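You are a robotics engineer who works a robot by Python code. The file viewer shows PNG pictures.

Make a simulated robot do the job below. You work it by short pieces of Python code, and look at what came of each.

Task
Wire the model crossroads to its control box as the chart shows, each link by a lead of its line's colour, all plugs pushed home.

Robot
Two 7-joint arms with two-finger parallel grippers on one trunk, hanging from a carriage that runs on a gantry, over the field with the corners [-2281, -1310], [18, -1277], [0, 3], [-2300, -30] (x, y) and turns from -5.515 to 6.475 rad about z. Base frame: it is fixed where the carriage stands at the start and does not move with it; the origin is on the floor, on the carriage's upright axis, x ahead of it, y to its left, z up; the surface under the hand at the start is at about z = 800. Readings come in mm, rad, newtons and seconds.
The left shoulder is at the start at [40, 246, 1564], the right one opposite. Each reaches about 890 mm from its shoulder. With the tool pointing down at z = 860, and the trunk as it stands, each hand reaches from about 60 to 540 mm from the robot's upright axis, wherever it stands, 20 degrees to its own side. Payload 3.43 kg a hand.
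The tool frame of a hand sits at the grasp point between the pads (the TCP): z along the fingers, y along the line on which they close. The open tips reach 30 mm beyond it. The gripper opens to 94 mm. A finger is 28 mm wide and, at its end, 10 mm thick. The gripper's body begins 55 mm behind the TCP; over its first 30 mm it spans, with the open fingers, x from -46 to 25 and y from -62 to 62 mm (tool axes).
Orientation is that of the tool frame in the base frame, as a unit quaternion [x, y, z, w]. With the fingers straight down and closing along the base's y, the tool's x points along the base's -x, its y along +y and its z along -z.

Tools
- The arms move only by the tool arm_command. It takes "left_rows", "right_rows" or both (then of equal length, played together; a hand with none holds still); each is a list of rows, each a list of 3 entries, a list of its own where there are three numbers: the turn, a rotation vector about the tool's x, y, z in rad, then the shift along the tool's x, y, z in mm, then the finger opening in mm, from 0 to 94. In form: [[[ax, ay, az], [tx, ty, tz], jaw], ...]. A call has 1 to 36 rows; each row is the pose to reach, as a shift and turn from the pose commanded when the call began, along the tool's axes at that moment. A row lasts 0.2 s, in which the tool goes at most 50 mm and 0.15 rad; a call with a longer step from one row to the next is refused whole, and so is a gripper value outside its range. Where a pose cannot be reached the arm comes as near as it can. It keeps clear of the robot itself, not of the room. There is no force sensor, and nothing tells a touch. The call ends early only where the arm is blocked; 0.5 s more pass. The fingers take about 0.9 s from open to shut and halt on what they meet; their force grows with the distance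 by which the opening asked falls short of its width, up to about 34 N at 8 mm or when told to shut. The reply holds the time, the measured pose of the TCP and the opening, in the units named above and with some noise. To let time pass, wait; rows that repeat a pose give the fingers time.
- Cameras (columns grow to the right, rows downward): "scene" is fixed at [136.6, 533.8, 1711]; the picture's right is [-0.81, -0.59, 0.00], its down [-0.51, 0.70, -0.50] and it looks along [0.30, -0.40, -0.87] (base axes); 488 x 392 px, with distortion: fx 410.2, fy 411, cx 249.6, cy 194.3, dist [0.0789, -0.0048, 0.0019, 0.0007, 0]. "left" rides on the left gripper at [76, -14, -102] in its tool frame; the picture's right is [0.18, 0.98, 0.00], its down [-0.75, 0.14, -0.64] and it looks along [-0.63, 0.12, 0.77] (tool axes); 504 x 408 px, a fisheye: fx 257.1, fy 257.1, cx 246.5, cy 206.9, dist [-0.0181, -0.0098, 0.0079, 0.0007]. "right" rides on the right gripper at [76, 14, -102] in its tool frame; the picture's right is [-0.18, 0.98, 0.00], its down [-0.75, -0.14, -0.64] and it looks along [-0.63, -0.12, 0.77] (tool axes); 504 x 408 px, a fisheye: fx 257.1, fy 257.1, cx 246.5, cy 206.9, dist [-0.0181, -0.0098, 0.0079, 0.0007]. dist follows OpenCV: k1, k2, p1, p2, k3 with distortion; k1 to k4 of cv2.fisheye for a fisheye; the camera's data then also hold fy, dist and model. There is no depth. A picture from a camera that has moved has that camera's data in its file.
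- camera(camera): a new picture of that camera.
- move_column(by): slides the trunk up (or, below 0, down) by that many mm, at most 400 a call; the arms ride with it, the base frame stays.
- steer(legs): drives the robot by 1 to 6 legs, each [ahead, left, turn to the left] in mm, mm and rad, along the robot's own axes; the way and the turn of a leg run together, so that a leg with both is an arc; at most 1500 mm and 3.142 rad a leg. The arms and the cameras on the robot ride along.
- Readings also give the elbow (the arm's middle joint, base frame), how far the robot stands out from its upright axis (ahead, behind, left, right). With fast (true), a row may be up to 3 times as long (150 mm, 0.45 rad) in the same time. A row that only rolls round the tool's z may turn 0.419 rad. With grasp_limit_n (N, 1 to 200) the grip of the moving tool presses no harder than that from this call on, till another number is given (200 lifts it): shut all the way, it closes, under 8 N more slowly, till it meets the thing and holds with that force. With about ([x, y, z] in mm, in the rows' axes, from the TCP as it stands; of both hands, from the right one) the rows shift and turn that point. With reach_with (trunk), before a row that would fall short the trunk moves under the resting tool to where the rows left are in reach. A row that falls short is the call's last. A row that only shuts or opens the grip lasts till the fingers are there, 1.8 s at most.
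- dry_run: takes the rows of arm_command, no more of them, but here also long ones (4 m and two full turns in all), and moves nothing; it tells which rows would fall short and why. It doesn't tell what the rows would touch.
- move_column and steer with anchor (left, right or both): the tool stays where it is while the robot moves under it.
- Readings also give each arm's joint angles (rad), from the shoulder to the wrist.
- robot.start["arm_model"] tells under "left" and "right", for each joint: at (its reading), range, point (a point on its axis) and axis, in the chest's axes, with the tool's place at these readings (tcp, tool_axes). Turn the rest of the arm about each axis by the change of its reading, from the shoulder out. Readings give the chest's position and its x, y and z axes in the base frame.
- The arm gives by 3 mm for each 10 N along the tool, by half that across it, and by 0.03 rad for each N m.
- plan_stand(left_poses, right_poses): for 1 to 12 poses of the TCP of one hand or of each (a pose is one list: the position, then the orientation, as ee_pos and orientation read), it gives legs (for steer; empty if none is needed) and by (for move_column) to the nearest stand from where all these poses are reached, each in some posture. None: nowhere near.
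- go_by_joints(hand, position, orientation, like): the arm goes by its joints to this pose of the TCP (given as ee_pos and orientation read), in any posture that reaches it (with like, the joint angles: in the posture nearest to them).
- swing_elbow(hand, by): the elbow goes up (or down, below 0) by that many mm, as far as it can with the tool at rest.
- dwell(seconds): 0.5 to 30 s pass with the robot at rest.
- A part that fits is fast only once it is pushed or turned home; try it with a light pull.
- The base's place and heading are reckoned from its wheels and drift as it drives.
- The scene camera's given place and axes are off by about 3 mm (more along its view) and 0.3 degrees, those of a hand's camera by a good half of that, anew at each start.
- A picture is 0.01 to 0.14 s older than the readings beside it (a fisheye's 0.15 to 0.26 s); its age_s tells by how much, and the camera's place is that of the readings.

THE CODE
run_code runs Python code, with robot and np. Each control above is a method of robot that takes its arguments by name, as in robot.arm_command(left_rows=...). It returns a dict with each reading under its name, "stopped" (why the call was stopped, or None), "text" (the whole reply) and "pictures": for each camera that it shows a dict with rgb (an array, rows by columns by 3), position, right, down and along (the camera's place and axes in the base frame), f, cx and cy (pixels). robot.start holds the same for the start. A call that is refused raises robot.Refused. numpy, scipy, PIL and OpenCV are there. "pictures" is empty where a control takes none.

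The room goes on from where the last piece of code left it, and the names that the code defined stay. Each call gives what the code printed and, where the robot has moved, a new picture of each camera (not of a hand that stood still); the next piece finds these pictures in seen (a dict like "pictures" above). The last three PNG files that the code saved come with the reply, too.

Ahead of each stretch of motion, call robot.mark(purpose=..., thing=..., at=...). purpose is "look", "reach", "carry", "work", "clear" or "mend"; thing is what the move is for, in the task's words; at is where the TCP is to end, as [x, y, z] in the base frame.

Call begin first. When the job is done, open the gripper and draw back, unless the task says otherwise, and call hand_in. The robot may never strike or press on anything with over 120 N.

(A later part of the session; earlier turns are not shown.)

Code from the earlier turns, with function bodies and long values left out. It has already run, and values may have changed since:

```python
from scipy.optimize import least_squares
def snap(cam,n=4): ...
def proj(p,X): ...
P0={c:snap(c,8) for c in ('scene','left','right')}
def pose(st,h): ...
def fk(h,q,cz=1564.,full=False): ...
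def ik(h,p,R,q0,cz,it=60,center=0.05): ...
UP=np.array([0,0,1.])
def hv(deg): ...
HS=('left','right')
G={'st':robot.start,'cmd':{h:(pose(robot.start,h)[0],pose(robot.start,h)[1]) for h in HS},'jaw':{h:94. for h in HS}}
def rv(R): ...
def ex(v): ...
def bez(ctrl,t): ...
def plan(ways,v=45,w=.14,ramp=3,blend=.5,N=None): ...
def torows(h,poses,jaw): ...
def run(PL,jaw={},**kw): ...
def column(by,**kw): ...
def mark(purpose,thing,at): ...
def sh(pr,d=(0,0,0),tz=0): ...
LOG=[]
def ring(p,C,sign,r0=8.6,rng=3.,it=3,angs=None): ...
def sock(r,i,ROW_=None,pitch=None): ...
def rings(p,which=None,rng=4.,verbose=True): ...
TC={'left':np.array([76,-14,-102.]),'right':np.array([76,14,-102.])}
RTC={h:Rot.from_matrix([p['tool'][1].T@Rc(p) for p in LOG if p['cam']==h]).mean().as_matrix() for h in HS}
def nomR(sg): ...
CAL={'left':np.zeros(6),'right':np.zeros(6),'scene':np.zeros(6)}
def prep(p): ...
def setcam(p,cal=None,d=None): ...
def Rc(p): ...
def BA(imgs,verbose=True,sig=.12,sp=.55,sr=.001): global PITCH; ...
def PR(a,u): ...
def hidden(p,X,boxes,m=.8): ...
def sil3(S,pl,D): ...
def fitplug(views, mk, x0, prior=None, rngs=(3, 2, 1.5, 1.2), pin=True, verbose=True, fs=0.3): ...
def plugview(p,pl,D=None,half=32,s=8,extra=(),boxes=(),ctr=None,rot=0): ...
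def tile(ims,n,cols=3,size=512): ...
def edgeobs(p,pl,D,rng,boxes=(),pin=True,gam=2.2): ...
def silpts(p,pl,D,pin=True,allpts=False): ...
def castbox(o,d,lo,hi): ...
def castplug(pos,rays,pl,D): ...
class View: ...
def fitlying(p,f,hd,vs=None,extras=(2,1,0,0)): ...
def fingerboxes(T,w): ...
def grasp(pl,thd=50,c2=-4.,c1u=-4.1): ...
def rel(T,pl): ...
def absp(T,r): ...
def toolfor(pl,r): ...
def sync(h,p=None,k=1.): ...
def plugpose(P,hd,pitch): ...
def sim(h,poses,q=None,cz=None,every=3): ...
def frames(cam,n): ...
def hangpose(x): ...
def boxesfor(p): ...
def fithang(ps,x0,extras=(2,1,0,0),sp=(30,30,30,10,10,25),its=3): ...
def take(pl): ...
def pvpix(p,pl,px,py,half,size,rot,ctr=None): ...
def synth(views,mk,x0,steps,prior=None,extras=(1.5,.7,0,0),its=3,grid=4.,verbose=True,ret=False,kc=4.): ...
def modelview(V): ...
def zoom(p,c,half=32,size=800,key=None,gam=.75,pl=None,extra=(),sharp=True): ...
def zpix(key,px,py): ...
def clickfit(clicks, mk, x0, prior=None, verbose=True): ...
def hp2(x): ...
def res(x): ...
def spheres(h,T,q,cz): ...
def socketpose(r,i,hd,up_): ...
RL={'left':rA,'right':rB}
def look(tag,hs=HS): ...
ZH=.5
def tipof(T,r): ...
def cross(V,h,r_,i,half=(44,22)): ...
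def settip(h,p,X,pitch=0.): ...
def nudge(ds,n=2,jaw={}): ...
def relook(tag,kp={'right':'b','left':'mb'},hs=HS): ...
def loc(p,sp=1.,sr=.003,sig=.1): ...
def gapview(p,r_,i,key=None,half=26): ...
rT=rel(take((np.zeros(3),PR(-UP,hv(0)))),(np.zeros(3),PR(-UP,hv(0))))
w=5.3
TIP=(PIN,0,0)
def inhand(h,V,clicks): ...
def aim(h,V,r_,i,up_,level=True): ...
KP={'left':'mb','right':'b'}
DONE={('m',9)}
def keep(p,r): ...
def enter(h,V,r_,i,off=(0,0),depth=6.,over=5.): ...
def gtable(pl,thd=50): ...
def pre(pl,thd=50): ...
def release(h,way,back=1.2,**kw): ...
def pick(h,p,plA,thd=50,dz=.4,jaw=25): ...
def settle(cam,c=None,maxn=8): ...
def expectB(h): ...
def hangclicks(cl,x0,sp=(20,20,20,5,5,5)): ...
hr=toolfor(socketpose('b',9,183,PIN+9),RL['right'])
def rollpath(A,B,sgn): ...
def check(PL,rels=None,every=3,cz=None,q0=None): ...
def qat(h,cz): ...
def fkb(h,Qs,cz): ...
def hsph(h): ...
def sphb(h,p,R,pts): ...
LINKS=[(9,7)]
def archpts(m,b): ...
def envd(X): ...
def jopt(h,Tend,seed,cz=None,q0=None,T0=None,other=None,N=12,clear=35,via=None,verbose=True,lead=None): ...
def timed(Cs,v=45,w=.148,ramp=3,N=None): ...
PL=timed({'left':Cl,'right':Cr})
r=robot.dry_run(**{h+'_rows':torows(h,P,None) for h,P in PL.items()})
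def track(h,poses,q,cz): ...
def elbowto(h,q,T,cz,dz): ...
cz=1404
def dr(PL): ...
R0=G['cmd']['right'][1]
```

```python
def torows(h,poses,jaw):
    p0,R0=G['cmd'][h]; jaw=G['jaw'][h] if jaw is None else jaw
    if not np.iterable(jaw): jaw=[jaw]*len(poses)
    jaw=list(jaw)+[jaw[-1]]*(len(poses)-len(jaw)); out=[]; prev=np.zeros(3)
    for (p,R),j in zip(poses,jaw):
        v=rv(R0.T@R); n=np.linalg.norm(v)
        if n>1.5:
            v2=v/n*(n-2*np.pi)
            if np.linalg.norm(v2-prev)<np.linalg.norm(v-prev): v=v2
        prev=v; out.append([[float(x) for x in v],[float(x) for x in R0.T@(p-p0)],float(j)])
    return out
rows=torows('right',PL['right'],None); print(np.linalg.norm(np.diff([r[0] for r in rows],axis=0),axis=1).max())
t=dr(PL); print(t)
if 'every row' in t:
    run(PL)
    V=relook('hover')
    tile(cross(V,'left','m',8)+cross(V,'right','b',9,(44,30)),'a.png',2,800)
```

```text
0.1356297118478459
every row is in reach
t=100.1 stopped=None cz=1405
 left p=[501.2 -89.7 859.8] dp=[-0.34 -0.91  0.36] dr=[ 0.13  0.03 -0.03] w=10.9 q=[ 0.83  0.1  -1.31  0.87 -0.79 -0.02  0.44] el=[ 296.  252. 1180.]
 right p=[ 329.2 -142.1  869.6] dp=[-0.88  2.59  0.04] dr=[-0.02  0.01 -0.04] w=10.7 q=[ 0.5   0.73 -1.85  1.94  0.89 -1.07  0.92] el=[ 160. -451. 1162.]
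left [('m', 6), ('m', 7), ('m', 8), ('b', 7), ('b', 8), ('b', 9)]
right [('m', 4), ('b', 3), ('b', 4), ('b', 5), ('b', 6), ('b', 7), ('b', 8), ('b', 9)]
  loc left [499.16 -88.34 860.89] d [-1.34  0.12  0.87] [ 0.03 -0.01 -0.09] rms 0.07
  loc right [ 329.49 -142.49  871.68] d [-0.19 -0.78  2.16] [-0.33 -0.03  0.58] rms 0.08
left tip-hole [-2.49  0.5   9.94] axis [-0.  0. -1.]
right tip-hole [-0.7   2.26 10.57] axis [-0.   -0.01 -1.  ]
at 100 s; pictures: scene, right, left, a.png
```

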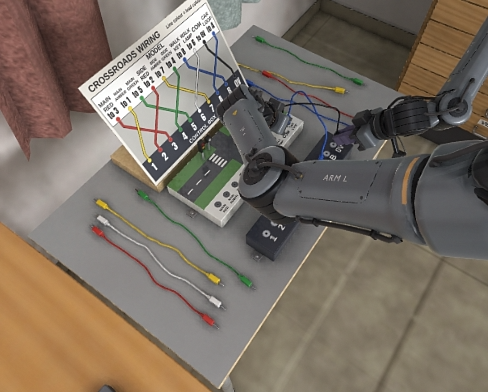

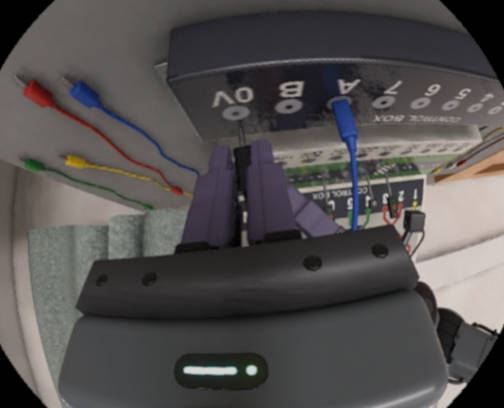

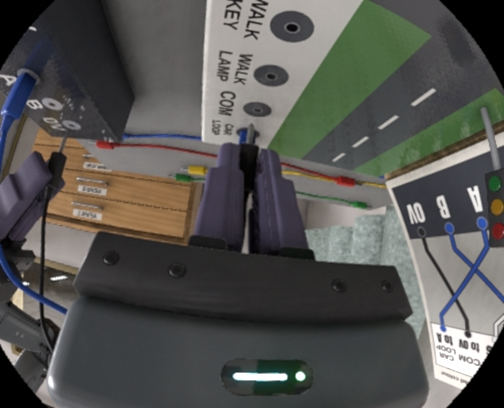

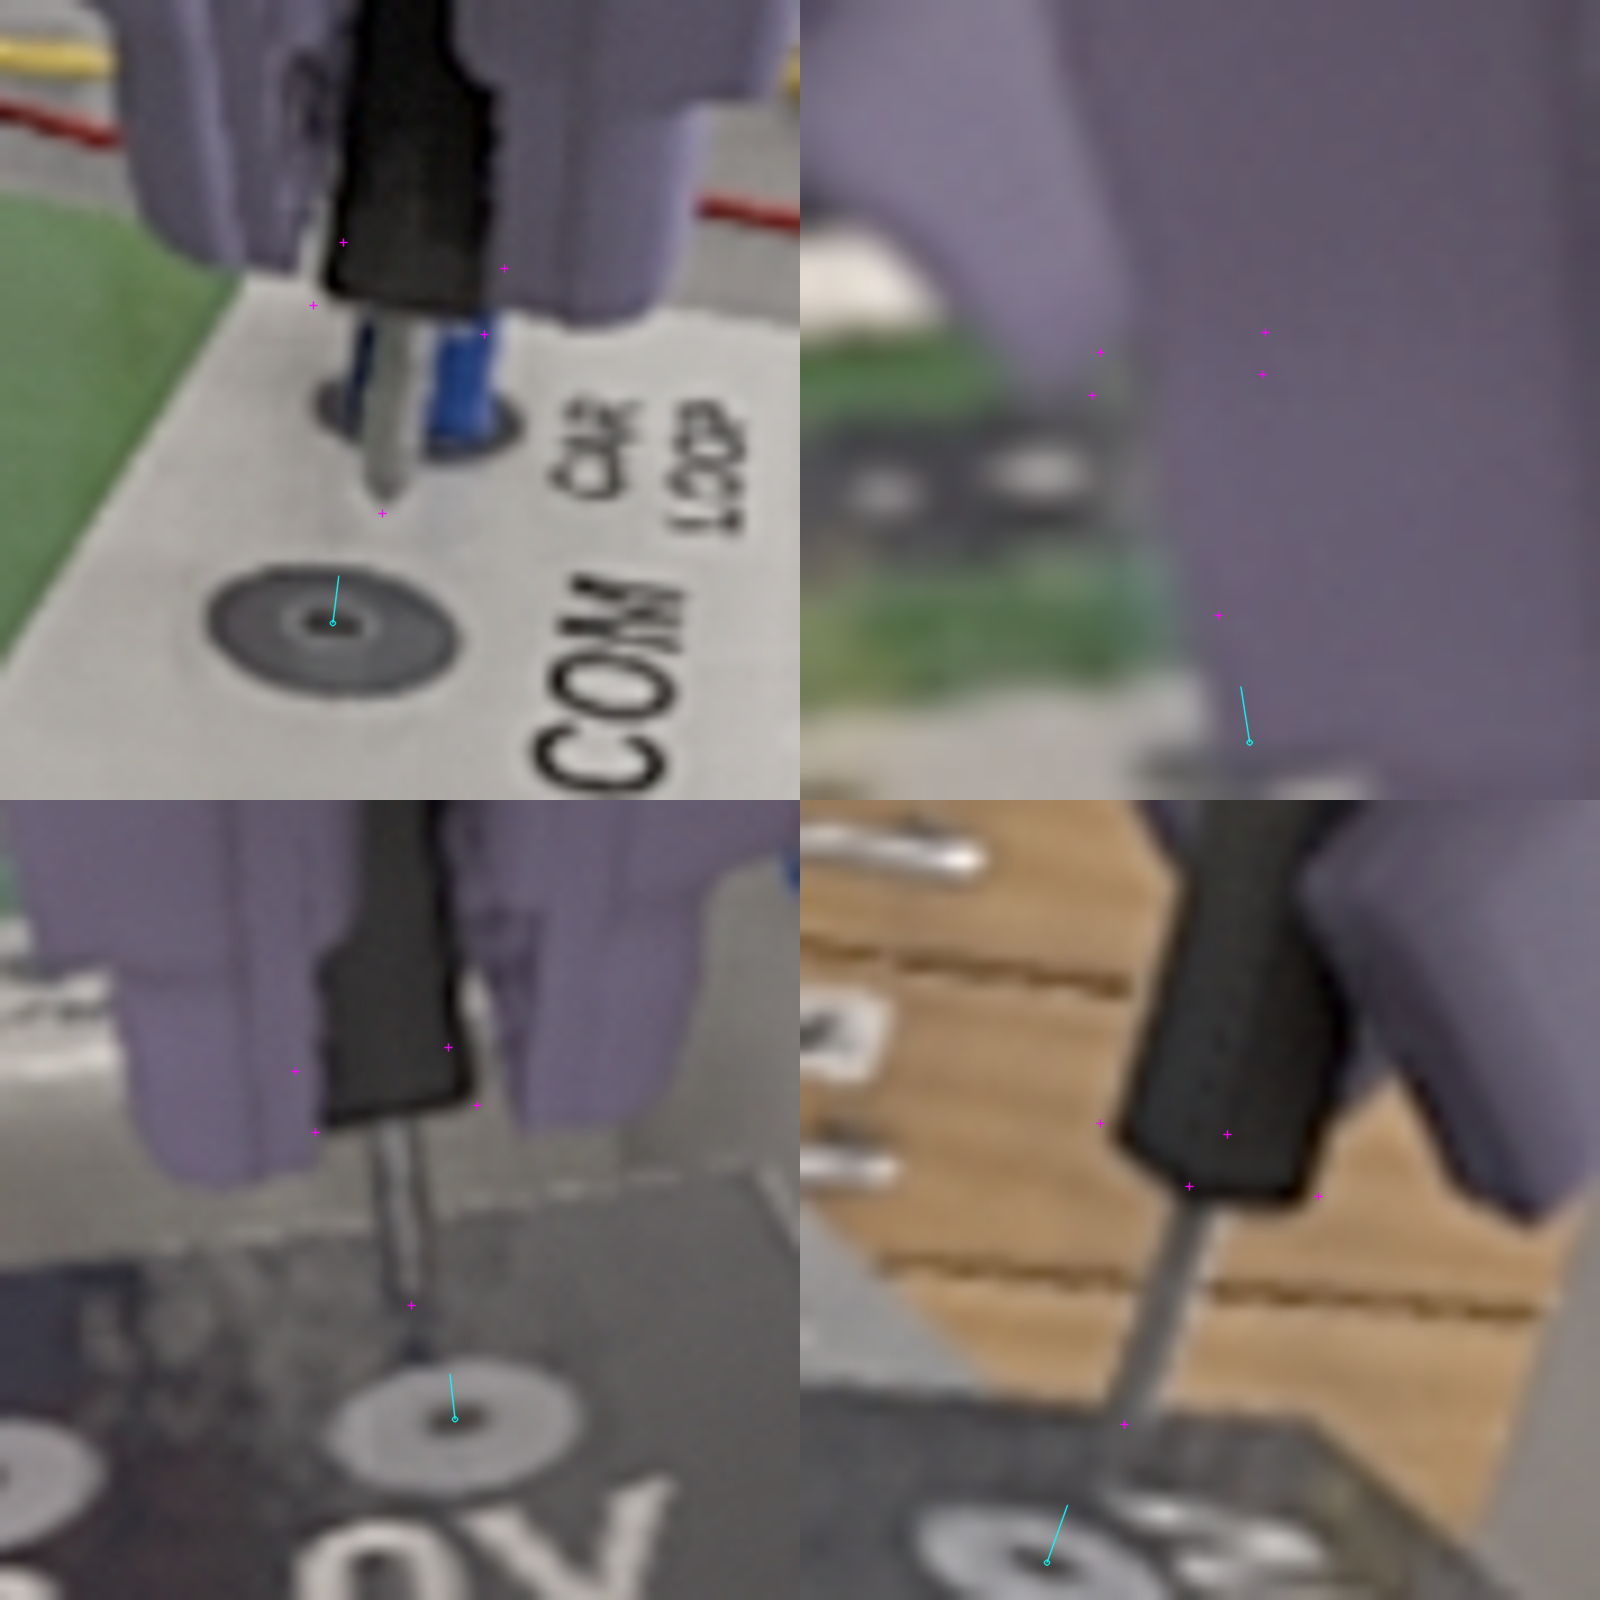

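```python
inhand('right',V,[('right',410,512,TIP),('right',478,299,(0,w,w)),('left',1120,645,TIP),('left',1106,342,(0,w,-w)),('left',1195,405,(0,-w,-w)),('left',1311,412,(0,-w,w))])
cross(V,'right','b',9)
Tn=aim('right',V,'b',9,2.5,level=False)
mark('work','black plug into socket 0V',Tn[0]-UP*20)
run(plan({'right':[Tn]},v=6,ramp=1.5))
V=relook('low')
tile(cross(V,'right','b',9,(44,30)),'a.png',2,800)
```

```text
clicks [ 0.54  0.22  0.66 -3.48  0.25  0.32] sd [0.36 0.23 0.23 2.61 1.45 0.77] 
  res [ 0.  -0.4  0.3 -1.6  0.   0.6  0.4  0.2  0.1  0.2 -0.1  0.3]
right front [ 3.25  0.22 42.94] tip [14.28  0.18 56.26] angle 39.6
right tip-hole [-0.62  2.39  9.72] axis [ 0.   -0.01 -1.  ]
right move [ 0.62 -2.39 -7.22] [0. 0. 0.]
t=100.8 stopped=None cz=1405
 left p=[500.9 -89.9 859.8] dp=[-0.64 -1.11  0.36] dr=[ 0.13  0.03 -0.03] w=10.9 q=[ 0.83  0.1  -1.31  0.87 -0.79 -0.02  0.44] el=[ 296.  252. 1180.]
 right p=[ 330.6 -145.6  862.1] dp=[-0.1   1.48 -0.25] dr=[-0.1   0.12  0.17] w=10.7 q=[ 0.49  0.74 -1.84  1.92  0.85 -1.04  0.95] el=[ 162. -454. 1162.]
left [('m', 6), ('m', 7), ('m', 8), ('b', 7), ('b', 8), ('b', 9)]
right [('m', 4), ('b', 3), ('b', 4), ('b', 5), ('b', 6), ('b', 8), ('b', 9)]
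  loc left [499.73 -88.22 860.37] d [-0.49  0.42  0.41] [ 0.03 -0.02 -0.09] rms 0.07
  loc right [ 330.47 -145.71  861.63] d [-0.47  0.27 -0.11] [-0.06  0.01  0.06] rms 0.07
right tip-hole [ 0.4  -0.81 -0.32] axis [ 0.   -0.01 -1.  ]
at 101 s; pictures: scene, right, a.png
```

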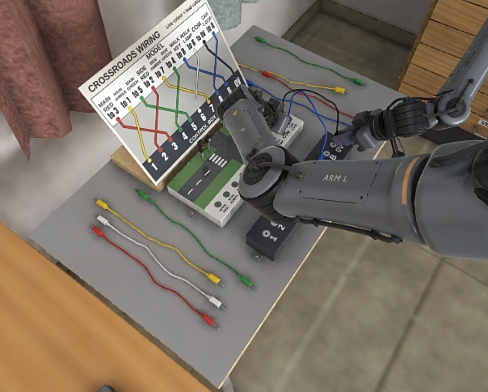

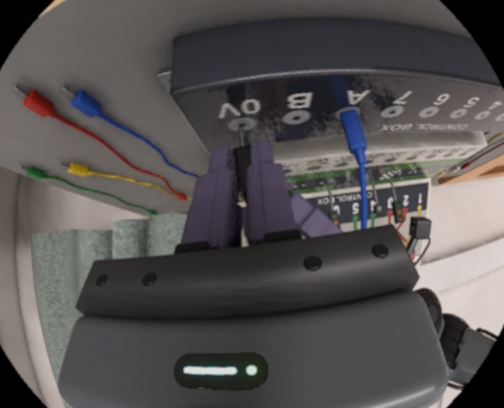

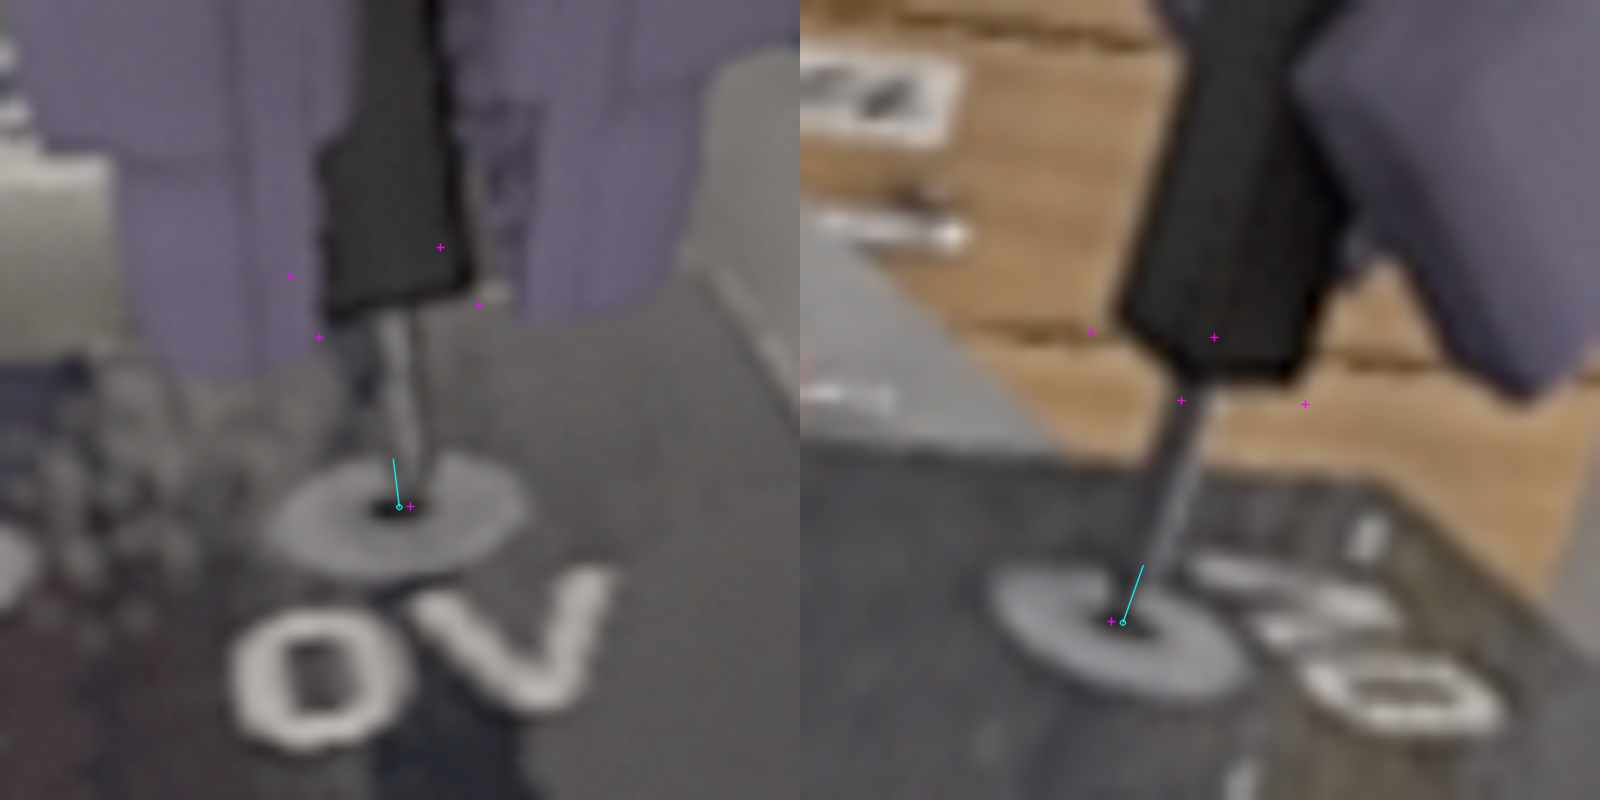

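```python
inhand('right',V,[('right',413,492,TIP),('right',476,289,(0,w,w)),('right',322,321,(0,-w,w)),('left',1128,606,TIP),('left',1114,320,(0,w,-w)),('left',1196,382,(0,-w,-w)),('left',1302,388,(0,-w,w))])
print(tipof(V['right']['T'],RL['right'])-sock('b',9)-UP*ZH)
def enter(h,V,r_,i,off=(0,0),depth=6.,over=4.5,Dg=None):
    e=tipof(V[h]['T'],RL[h])-sock(r_,i)-UP*ZH+np.r_[off,0]; c=G['cmd'][h]; l=np.r_[-e[:2],0]; D=e[2]+depth; DONE.add((r_,i))
    zr=lambda:(G['st'][h+'_ee_pos'][2]-G['cmd'][h][0][2]); z0=(zr()+V[h]['T0'][0][2]-c[0][2])/2
    run({h:[sh(c,l),sh(c,l-UP*D*.3),sh(c,l-UP*D*.7),sh(c,l-UP*D)]})
    lag=zr()-z0; print('lag after entering %.1f'%lag)
    if lag>2.8: print('NOT FOLLOWING'); return None
    nudge({h:[0,0,-(17.2-depth)-over]},5)
    W=relook('press',KP); give=(zr()+W[h]['T0'][0][2]-G['cmd'][h][0][2])/2-z0; print('pressed: tip',tipof(W[h]['T'],RL[h])-sock(r_,i)-UP*ZH,'give %.1f'%give)
    W['give']=give; return W
def pull(h,W,r_,i,by=1.7):
    nudge({h:[0,0,W['give']+by]},3); U=relook('pull',KP); print('rose by',U[h]['T'][0]-W[h]['T'][0],'reading',G['st'][h+'_ee_pos'][2]-W[h]['tool'][0][2])
    o=[x for x in HS if x!=h][0]
    tile([gapview(W[h],r_,i),gapview(U[h],r_,i),gapview(W[o],r_,i,half=22),gapview(U[o],r_,i,half=22)],'a.png',4,400); return U
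W=enter('right',V,'b',9)
if W and 2.5<W['give']<7: V=pull('right',W,'b',9)
```

```text
clicks [-0.35 -0.05 -1.27 -0.39 -0.62  0.27] sd [0.21 0.16 0.26 1.4  1.17 0.67] 
  res [ 0.1 -0.5  0.  -0.1  0.1 -0.1  0.3  0.2  0.6  0.3  0.1 -0.  -0.9  0.3]
right front [ 2.91  0.17 41.67] tip [14.08  0.04 54.87] angle 40.2
[-0.32 -0.99  0.88]
t=102.6 stopped=None cz=1406
 left p=[499.1 -89.5 860.5] dp=[-2.44 -0.71  1.06] dr=[ 0.05  0.11 -0.05] w=10.9 q=[ 0.83  0.1  -1.31  0.87 -0.79 -0.02  0.44] el=[ 296.  252. 1180.]
 right p=[ 332.3 -144.3  858.9] dp=[1.28 1.79 3.43] dr=[-0.12 -0.14 -0.08] w=10.7 q=[ 0.48  0.73 -1.83  1.9   0.85 -1.04  0.95] el=[ 160. -448. 1161.]
lag after entering 3.9
NOT FOLLOWING
at 103 s; pictures: scene, right
```

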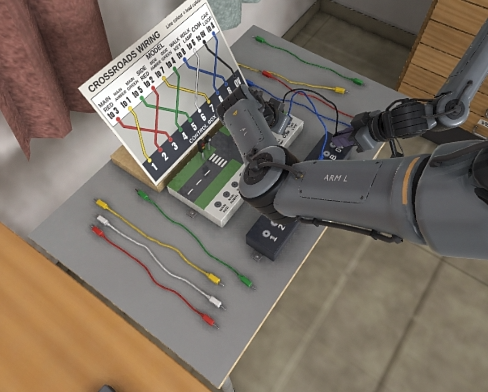

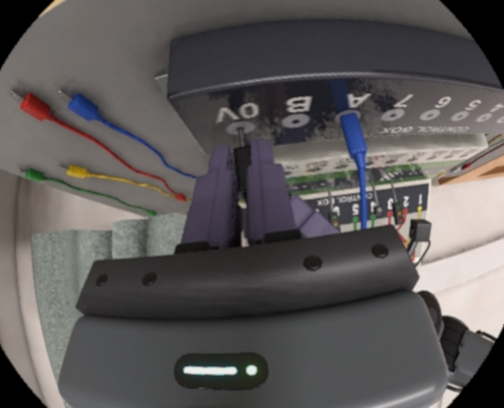

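```python
V=relook('entered?')
tile(cross(V,'right','b',9,(36,26)),'a.png',2,800)
```

```text
left [('m', 6), ('m', 7), ('m', 8), ('m', 9), ('b', 7), ('b', 8), ('b', 9)]
right [('m', 6), ('b', 3), ('b', 4), ('b', 5), ('b', 6), ('b', 8), ('b', 9)]
  loc left [499.39 -88.58 860.49] d [ 0.06  0.55 -0.07] [ 0.15  0.07 -0.01] rms 0.07
  loc right [ 331.74 -144.39  858.19] d [ 0.04 -0.18 -0.86] [0.03 0.01 0.13] rms 0.04
right tip-hole [ 1.04  0.36 -2.52] axis [-0.   -0.01 -1.  ]
at 103 s; pictures: a.png
```

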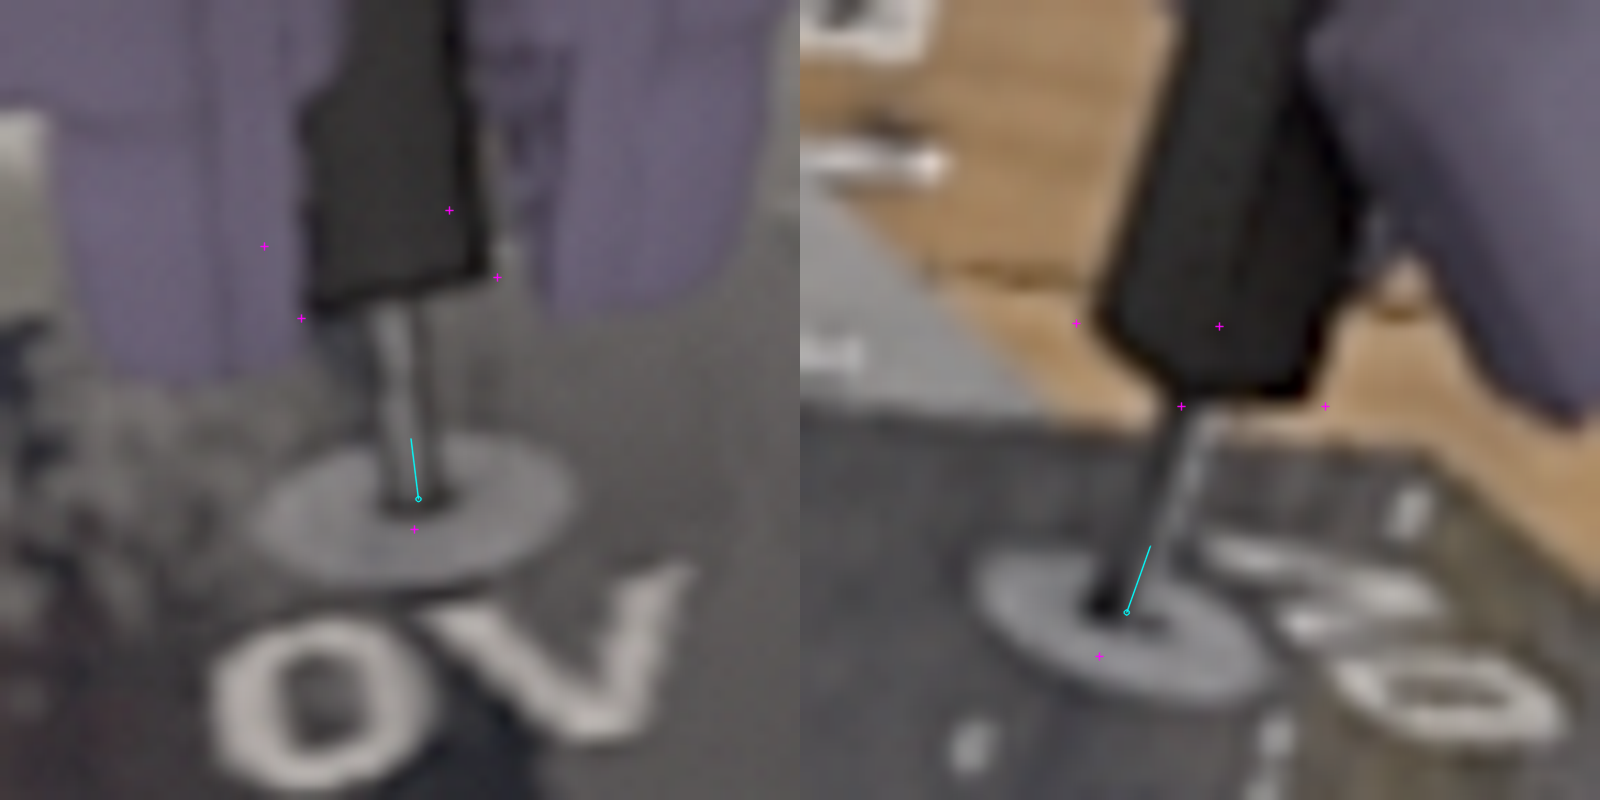

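```python
c=G['cmd']['right']
run({'right':[sh(c,(-.9,-.3,0)),sh(c,(-1,-.3,-1.5)),sh(c,(-1,-.3,-3))]})
V=relook('entered')
tile(cross(V,'right','b',9,(36,26)),'a.png',2,800)
```

```text
t=103.4 stopped=None cz=1405
 left p=[499.3 -89.  860.7] dp=[-2.24 -0.21  1.26] dr=[ 0.13  0.03 -0.03] w=10.9 q=[ 0.83  0.1  -1.31  0.87 -0.79 -0.02  0.44] el=[ 296.  252. 1180.]
 right p=[ 331.3 -144.1  854.2] dp=[1.28 2.29 1.73] dr=[0.05 0.01 0.1 ] w=10.7 q=[ 0.47  0.73 -1.83  1.89  0.84 -1.03  0.96] el=[ 157. -450. 1159.]
left [('m', 6), ('m', 7), ('m', 8), ('m', 9), ('b', 7), ('b', 8), ('b', 9)]
right [('m', 4), ('b', 3), ('b', 4), ('b', 5), ('b', 6), ('b', 8), ('b', 9)]
  loc left [499.35 -88.48 860.5 ] d [-0.19  0.19 -0.24] [ 0.17  0.07 -0.02] rms 0.07
  loc right [ 330.61 -144.52  854.95] d [-0.41  0.26  1.43] [-0.04 -0.01  0.14] rms 0.03
right tip-hole [-0.06  0.28 -5.74] axis [-0.   -0.01 -1.  ]
at 103 s; pictures: scene, right, a.png
```

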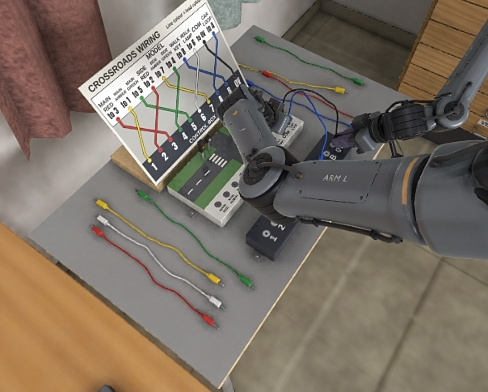

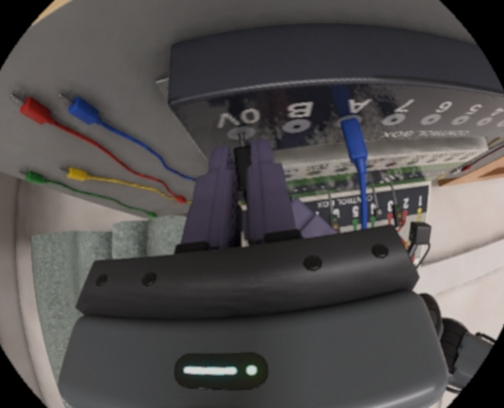

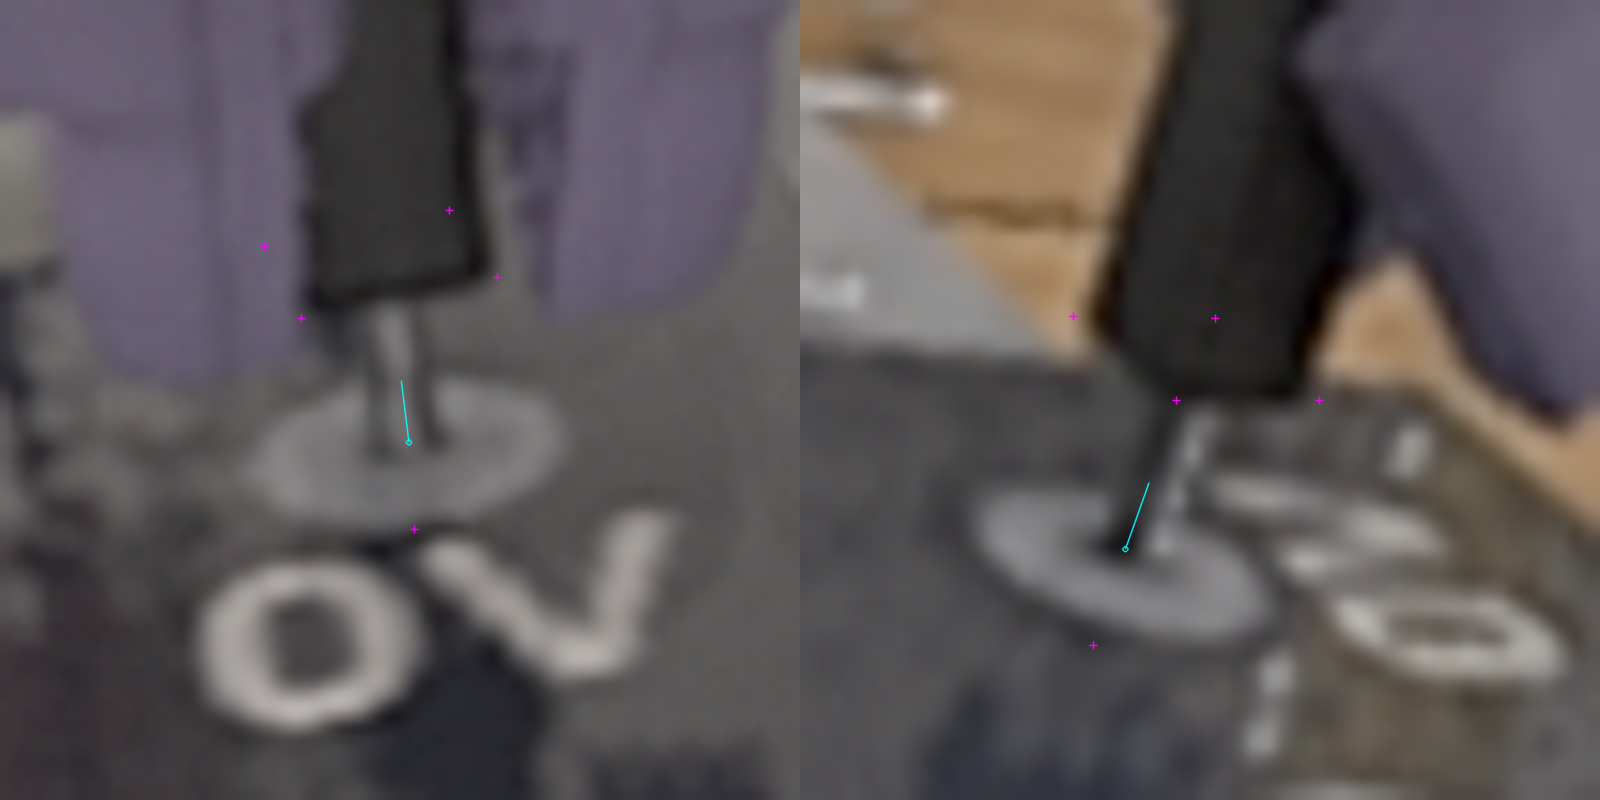

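```python
def press(h,r_,i,D,z0):
    nudge({h:[0,0,-D]},5); W=relook('press',KP); c=G['cmd'][h][0][2]
    W['give']=(G['st'][h+'_ee_pos'][2]+W[h]['T0'][0][2])/2-c-z0; print('pressed: tip',tipof(W[h]['T'],RL[h])-sock(r_,i)-UP*ZH,'give %.1f'%W['give']); return W
W=press('right','b',9,14.5,-.3)
if 3<W['give']<7.5: V=pull('right',W,'b',9)
```

```text
t=104.6 stopped=None cz=1407
 left p=[500.2 -90.4 860.7] dp=[-1.34 -1.61  1.26] dr=[-0.13  0.07 -0.13] w=10.9 q=[ 0.83  0.1  -1.31  0.87 -0.79 -0.02  0.44] el=[ 297.  250. 1183.]
 right p=[ 330.2 -145.6  844.6] dp=[0.18 0.79 6.63] dr=[ 0.21 -0.49  0.04] w=10.7 q=[ 0.46  0.71 -1.82  1.85  0.84 -1.01  0.97] el=[ 157. -440. 1153.]
left [('m', 6), ('m', 7), ('m', 8), ('m', 9), ('b', 7), ('b', 8)]
right [('m', 6), ('b', 4), ('b', 5), ('b', 6)]
  loc left [499.44 -88.97 860.51] d [-0.02  0.19  0.22] [ 0.15 -0.1  -0.07] rms 0.06
  loc right [ 329.74 -144.93  843.95] d [-0.29  0.22  0.29] [-0.12 -0.    0.07] rms 0.06
pressed: tip [ -0.64  -0.13 -16.61] give 6.5
t=105.5 stopped=None cz=1405
 left p=[500.4 -89.3 861.2] dp=[-1.14 -0.51  1.76] dr=[ 0.05  0.11 -0.05] w=10.9 q=[ 0.83  0.1  -1.31  0.87 -0.79 -0.02  0.44] el=[ 296.  251. 1180.]
 right p=[ 330.6 -145.7  844.9] dp=[ 0.58  0.69 -1.23] dr=[0.12 0.12 0.25] w=10.7 q=[ 0.47  0.72 -1.83  1.86  0.81 -1.02  0.99] el=[ 159. -445. 1158.]
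left [('m', 6), ('m', 7), ('m', 8), ('m', 9), ('b', 7), ('b', 8)]
right [('b', 5), ('b', 6)]
  loc left [499.6  -88.28 860.64] d [-0.78 -0.28 -0.53] [ 0.17  0.04 -0.  ] rms 0.07
  loc right [ 331.01 -144.65  843.87] d [ 0.39  0.12 -0.35] [ 0.04 -0.   -0.09] rms 0.03
rose by [ 1.27  0.28 -0.08] reading 0.2999999999999545
at 106 s; pictures: scene, right, a.png
```

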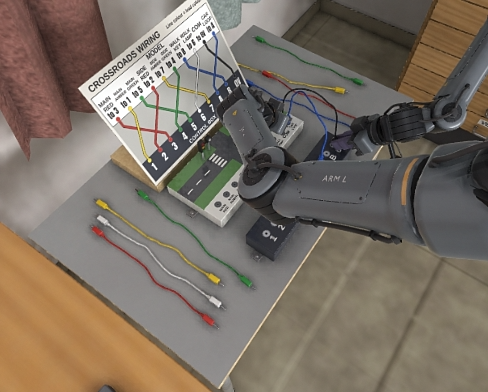

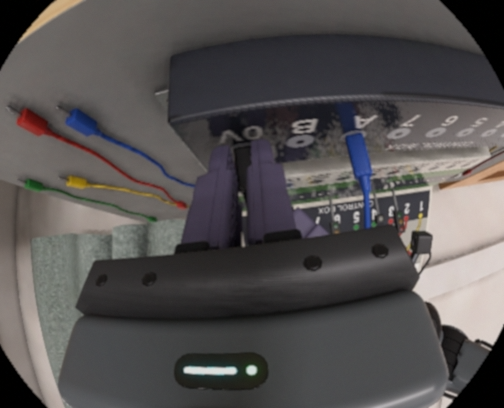

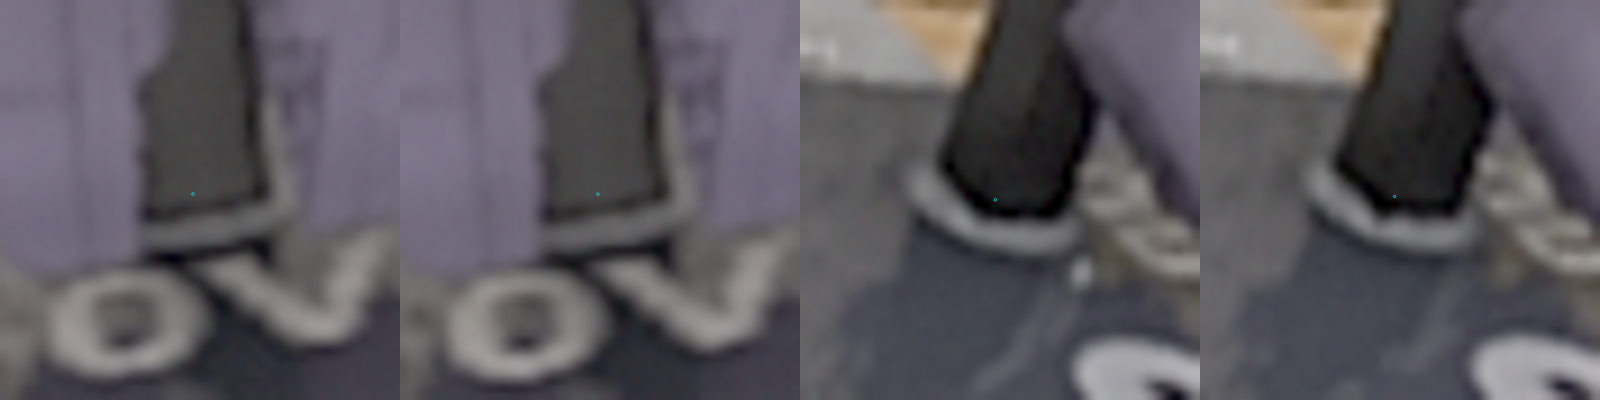

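```python
LINKS.append((8,9))
def vcam(h,T):
    p={k:v for k,v in P0[h].items() if k in ('f','fy','cx','cy','dist','model','cam')}; c=CAL[h]
    p['position']=T[0]+T[1]@(TC[h]+c[:3]); p['R']=T[1]@ex(c[3:])@RTC[h]; p['T']=T; return p
def sees(h,T,jaw,X,skip=()):
    p=vcam(h,T); X=np.atleast_2d(X); uv=proj(p,X); inside=(uv[:,0]>12)&(uv[:,0]<492)&(uv[:,1]>8)&(np.hypot(uv[:,0]-252,uv[:,1]-204)<262)
    hid=hidden(p,X,fingerboxes(T,jaw),1.5); Ob=[]
    for l in LINKS:
        if l in skip: continue
        A=archpts(*l); Ob+=[np.linspace(A[k],A[k+2],4) for k in range(len(A)-2)]
    Ob=np.concatenate(Ob); m=1e9
    for x in X:
        d=x-p['position']; L=np.linalg.norm(d); d=d/L; s=(Ob-p['position'])@d; k=(s>0)&(s<L-15)
        if k.any(): m=min(m,np.linalg.norm(Ob[k]-p['position']-s[k,None]*d,axis=1).min())
    return 'in view %s hidden %s nearest lead %.0f uv %s'%(inside.all(),hid.astype(int),m,uv[0].round())
def pinpts(r_,i,up_=9): return sock(r_,i)+UP*np.array([0,up_,up_+10,up_+20])[:,None]
for P,hd,j in [((305,-100,865),185,60),((305,-110,865),185,60),((305,-20,865),180,60),((305,0,870),190,40)]:
    T=toolfor((np.array(P,float),PR(-UP,hv(hd))),rT); print(P,hd,T[0].round(),sees('right',T,j,pinpts('m',8),[(8,9)]))
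```

```text
(305, -100, 865) 185 [ 288. -101.  901.] in view True hidden [0 0 0 0] nearest lead 30 uv [242. 158.]
(305, -110, 865) 185 [ 288. -111.  901.] in view True hidden [0 0 0 0] nearest lead 35 uv [249. 157.]
(305, -20, 865) 180 [288. -20. 901.] in view True hidden [0 0 1 1] nearest lead 10 uv [200. 166.]
(305, 0, 870) 190 [288.  -3. 906.] in view True hidden [0 0 0 1] nearest lead 8 uv [161. 165.]
at 106 s; pictures: none, as the robot has not moved
```

```python
T=toolfor((np.array([305,-110,865.]),PR(-UP,hv(185))),rT)
def release(h,way,back=1.2,out=60,**kw):
    c=G['cmd'][h]; c0=sh(c,(0,0,-back)); G['cmd'][h]=c0
    try: PL=plan({**way,h:[sh(c0,(0,0,4),-out)]+way[h]},**kw)
    finally: G['cmd'][h]=c
    return {k:([c0,c0] if k==h else [G['cmd'][k]]*2)+v for k,v in PL.items()}
PL=release('right',{'right':[T]},out=50,v=25,ramp=2.5); print(len(PL['right']))
mark('clear','black plug in 0V',T[0])
run(PL,{'right':[25]*5+[60]})
def shot(cam,tag,n=5):
    robot.camera(camera=cam)
    p=snap(cam,n); p.pop('all'); p['tag']=tag; p['cam']=cam
    if cam in HS: p['tool']=pose(G['st'],cam); p['cmd']=G['cmd'][cam]; p['w']=G['st'][cam+'_grip_width']
    LOG.append(p); return p
KP={'left':'mb','right':'mb'}
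def look(tag,hs=HS):
    out={}
    for h in hs:
        p=setcam(shot(h,tag)); bx=fingerboxes(p['T'],p['w']); an=np.arange(8)*np.pi/4; E=np.c_[np.cos(an),np.sin(an),0*an]*10
        wh=[(r,i) for r in 'mb' for i in range(10) if (r,i) not in DONE and not hidden(p,sock(r,i)+E,bx).any() and (p['position'][2]-sock(r,i)[2])/np.linalg.norm(p['position']-sock(r,i))>.24]
        p['rings']=rings(p,wh,rng=3,verbose=False); out[h]=p
    return out
def loc(p,sp=.9,sr=.002,sig=.12):
    for rep in range(3):
        ks=list(p['rings'])
        if not ks: print('  loc',p['cam'],'no rings'); return setcam(p)
        X=[sock(*k) for k in ks]; U=np.array([p['rings'][k] for k in ks])
        def res(d):
            setcam(p,d=d); e=(proj(p,X)-U).ravel()/sig; return np.r_[e/(1+(e/2)**2)**.25,d[:3]/sp,d[3:]/sr]
        p['d']=least_squares(res,np.zeros(6),x_scale=[1,1,1,.003,.003,.003]).x; setcam(p); e=np.linalg.norm(proj(p,X)-U,axis=1)
        if e.max()<.35 or len(ks)<4: break
        del p['rings'][ks[e.argmax()]]
    print('  loc',p['cam'],p['T'][0],'d',p['d'][:3],np.degrees(p['d'][3:]),'rms %.2f'%np.sqrt((e**2).mean()),''.join('%s%d '%k for k in ks))
    return p
V=relook('side',KP)
tile(cross(V,'left','m',8)+[V['left']['rgb'][::-1,::-1],V['right']['rgb'][::-1,::-1]],'a.png',2,800)
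```

```text
8
t=107.6 stopped=None cz=1406
 left p=[500.4 -89.7 860.7] dp=[-1.14 -0.91  1.26] dr=[ 0.05  0.11 -0.05] w=10.9 q=[ 0.83  0.1  -1.31  0.87 -0.79 -0.02  0.44] el=[ 296.  250. 1181.]
 right p=[ 289.8 -110.9  903.4] dp=[1.6  0.57 2.38] dr=[-0.03 -0.03  0.11] w=60.0 q=[ 0.44  0.62 -1.92  2.03  1.34 -1.09  0.47] el=[ 158. -421. 1136.]
  loc left [499.26 -88.48 860.36] d [-0.69  0.64 -0.24] [ 0.05  0.02 -0.02] rms 0.08 m6 m7 m8 b8 
  loc right [ 288.99 -111.29  901.62] d [-0.6  -0.27 -1.72] [-0.02 -0.03  0.13] rms 0.10 m3 m4 m8 b0 b1 b2 b3 b4 b5 b6 b8 
left tip-hole [-2.33  0.49  9.36] axis [-0.  0. -1.]
at 108 s; pictures: scene, right, a.png
```

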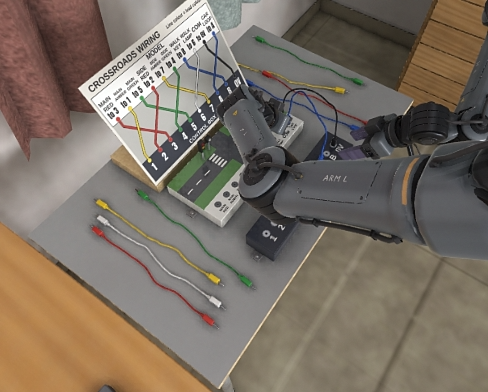

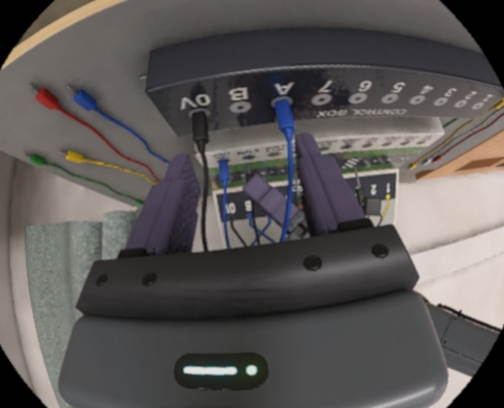

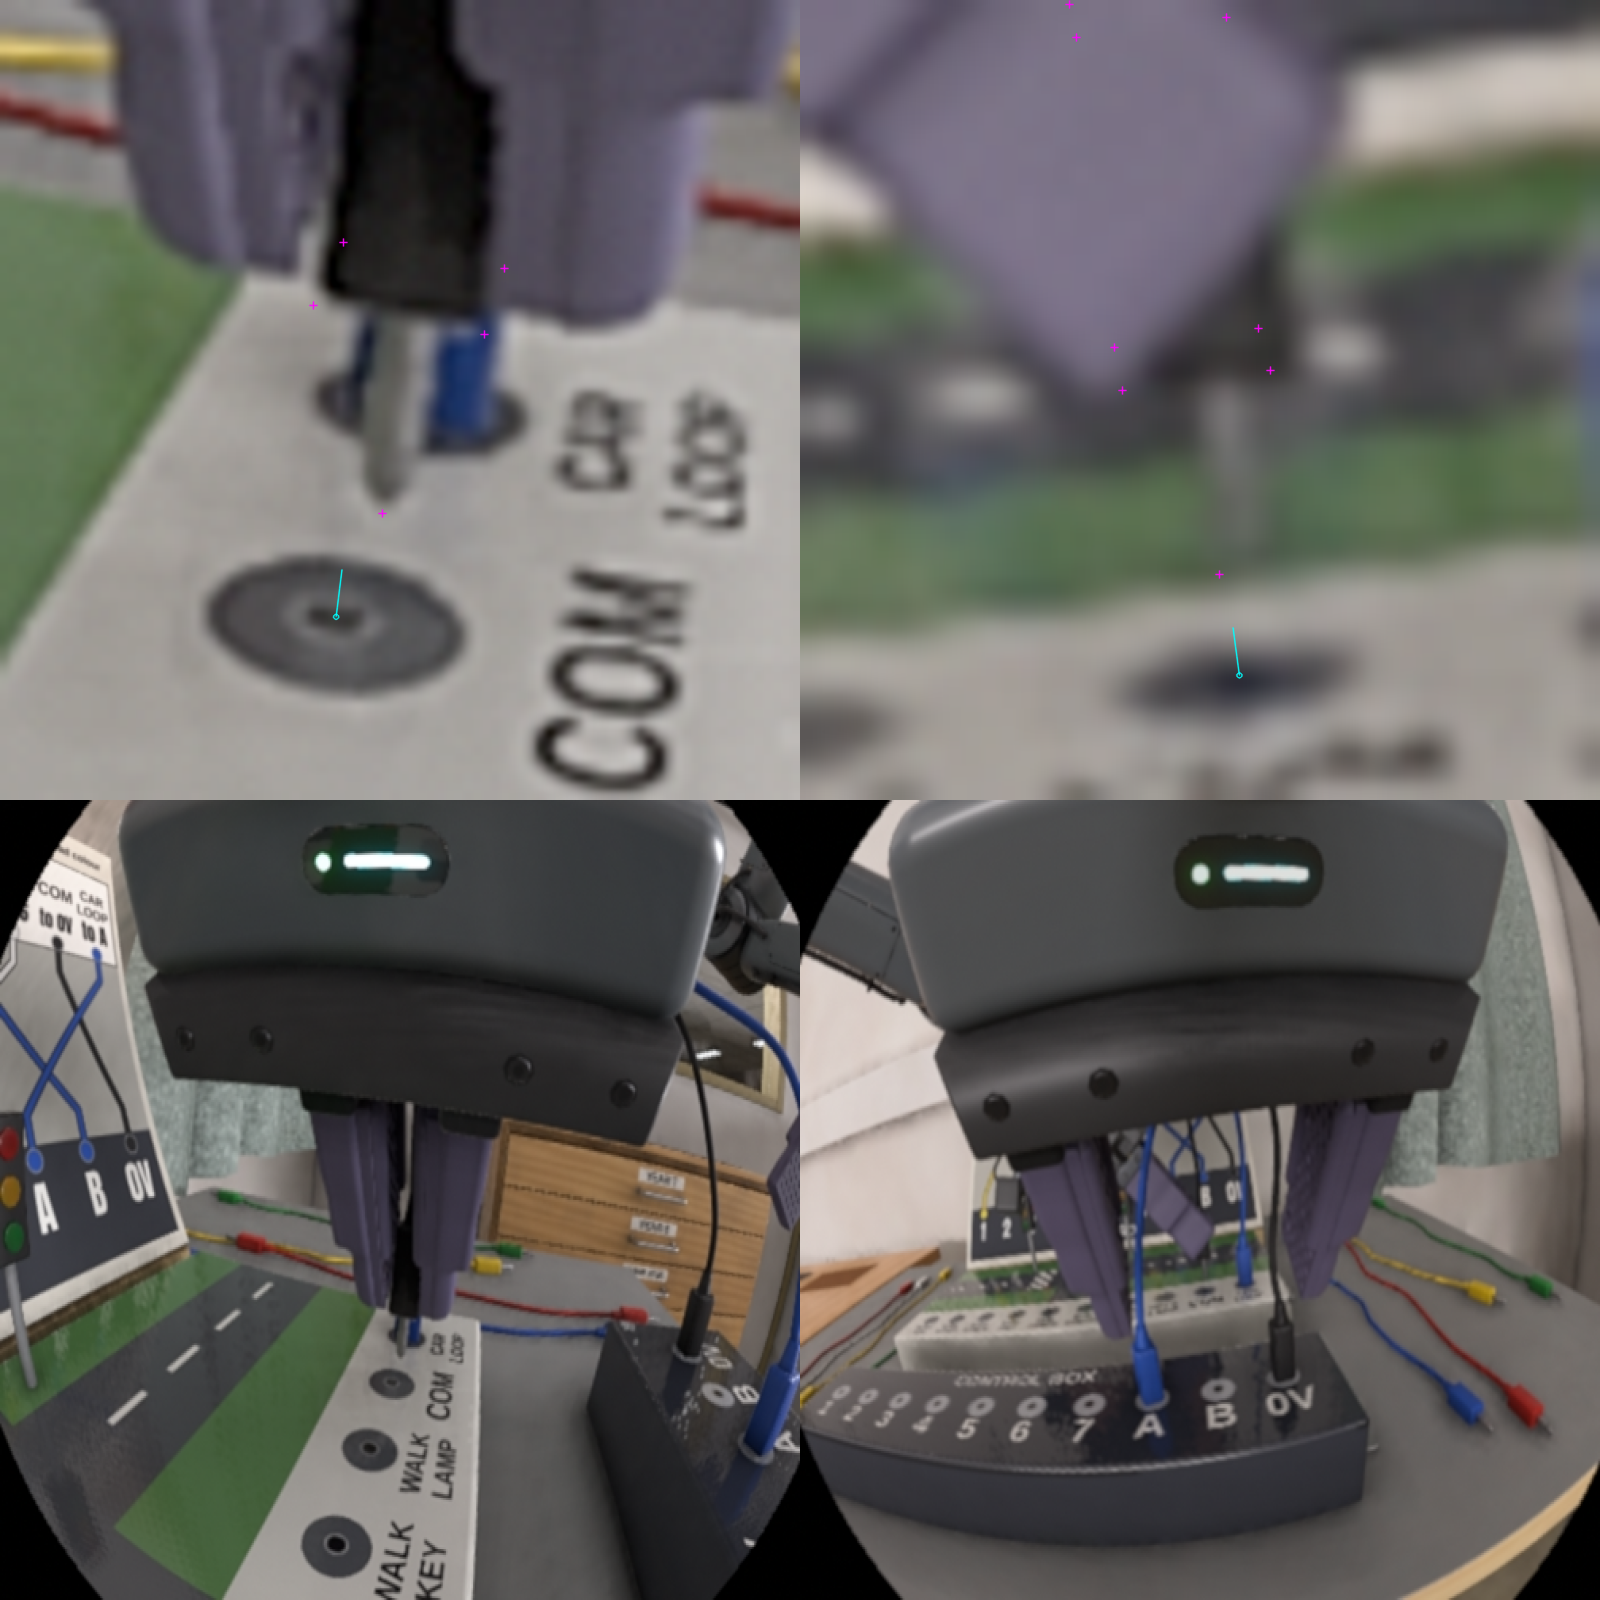

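```python
inhand('left',V,[('left',385,511,TIP),('left',319,299,(0,-w,w)),('left',484,324,(0,w,w)),('right',1246,580,TIP),('right',1224,385,(1.5,0,0)),('right',1298,372,(0,w,-w))])
Tn=aim('left',V,'m',8,3.,level=False)
mark('work','black plug into COM',Tn[0]-UP*20)
run(plan({'left':[Tn]},v=6,ramp=1.5))
V=relook('low',KP)
tile(cross(V,'left','m',8),'a.png',2,800)
```

```text
clicks [-1.28  0.12  2.01 -0.2  -1.4   0.4 ] sd [0.18 0.19 0.33 1.59 1.17 0.71] 
  res [ 0.   0.1 -0.1  0.   0.1 -0.1  0.1  0.1  0.   0.2 -0.  -0.2]
left front [ 7.8   0.12 39.05] tip [19.24 -0.   52.03] angle 41.4
left move [ 2.27  1.35 -5.64] [0. 0. 0.]
t=108.2 stopped=None cz=1406
 left p=[503.  -88.4 854. ] dp=[-0.81 -0.96  0.21] dr=[-0.05  0.06  0.05] w=10.9 q=[ 0.83  0.09 -1.31  0.82 -0.78  0.01  0.42] el=[ 297.  245. 1182.]
 right p=[ 289.7 -111.2  903.2] dp=[1.5  0.27 2.18] dr=[-0.03 -0.03  0.11] w=60.0 q=[ 0.44  0.62 -1.92  2.03  1.34 -1.09  0.47] el=[ 156. -419. 1138.]
  loc left [502.22 -87.05 855.97] d [-0.4   1.    1.35] [ 0.06  0.03 -0.06] rms 0.08 m6 m7 m8 b8 
  loc right [ 289.2  -110.4   902.07] d [-0.3   0.88 -1.04] [-0.01 -0.1   0.14] rms 0.08 m3 m4 m7 m8 b0 b1 b2 b3 b4 b5 b6 b8 
left tip-hole [ 0.64 -0.03  4.3 ] axis [-0.01  0.03 -1.  ]
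at 108 s; pictures: scene, left, a.png
```

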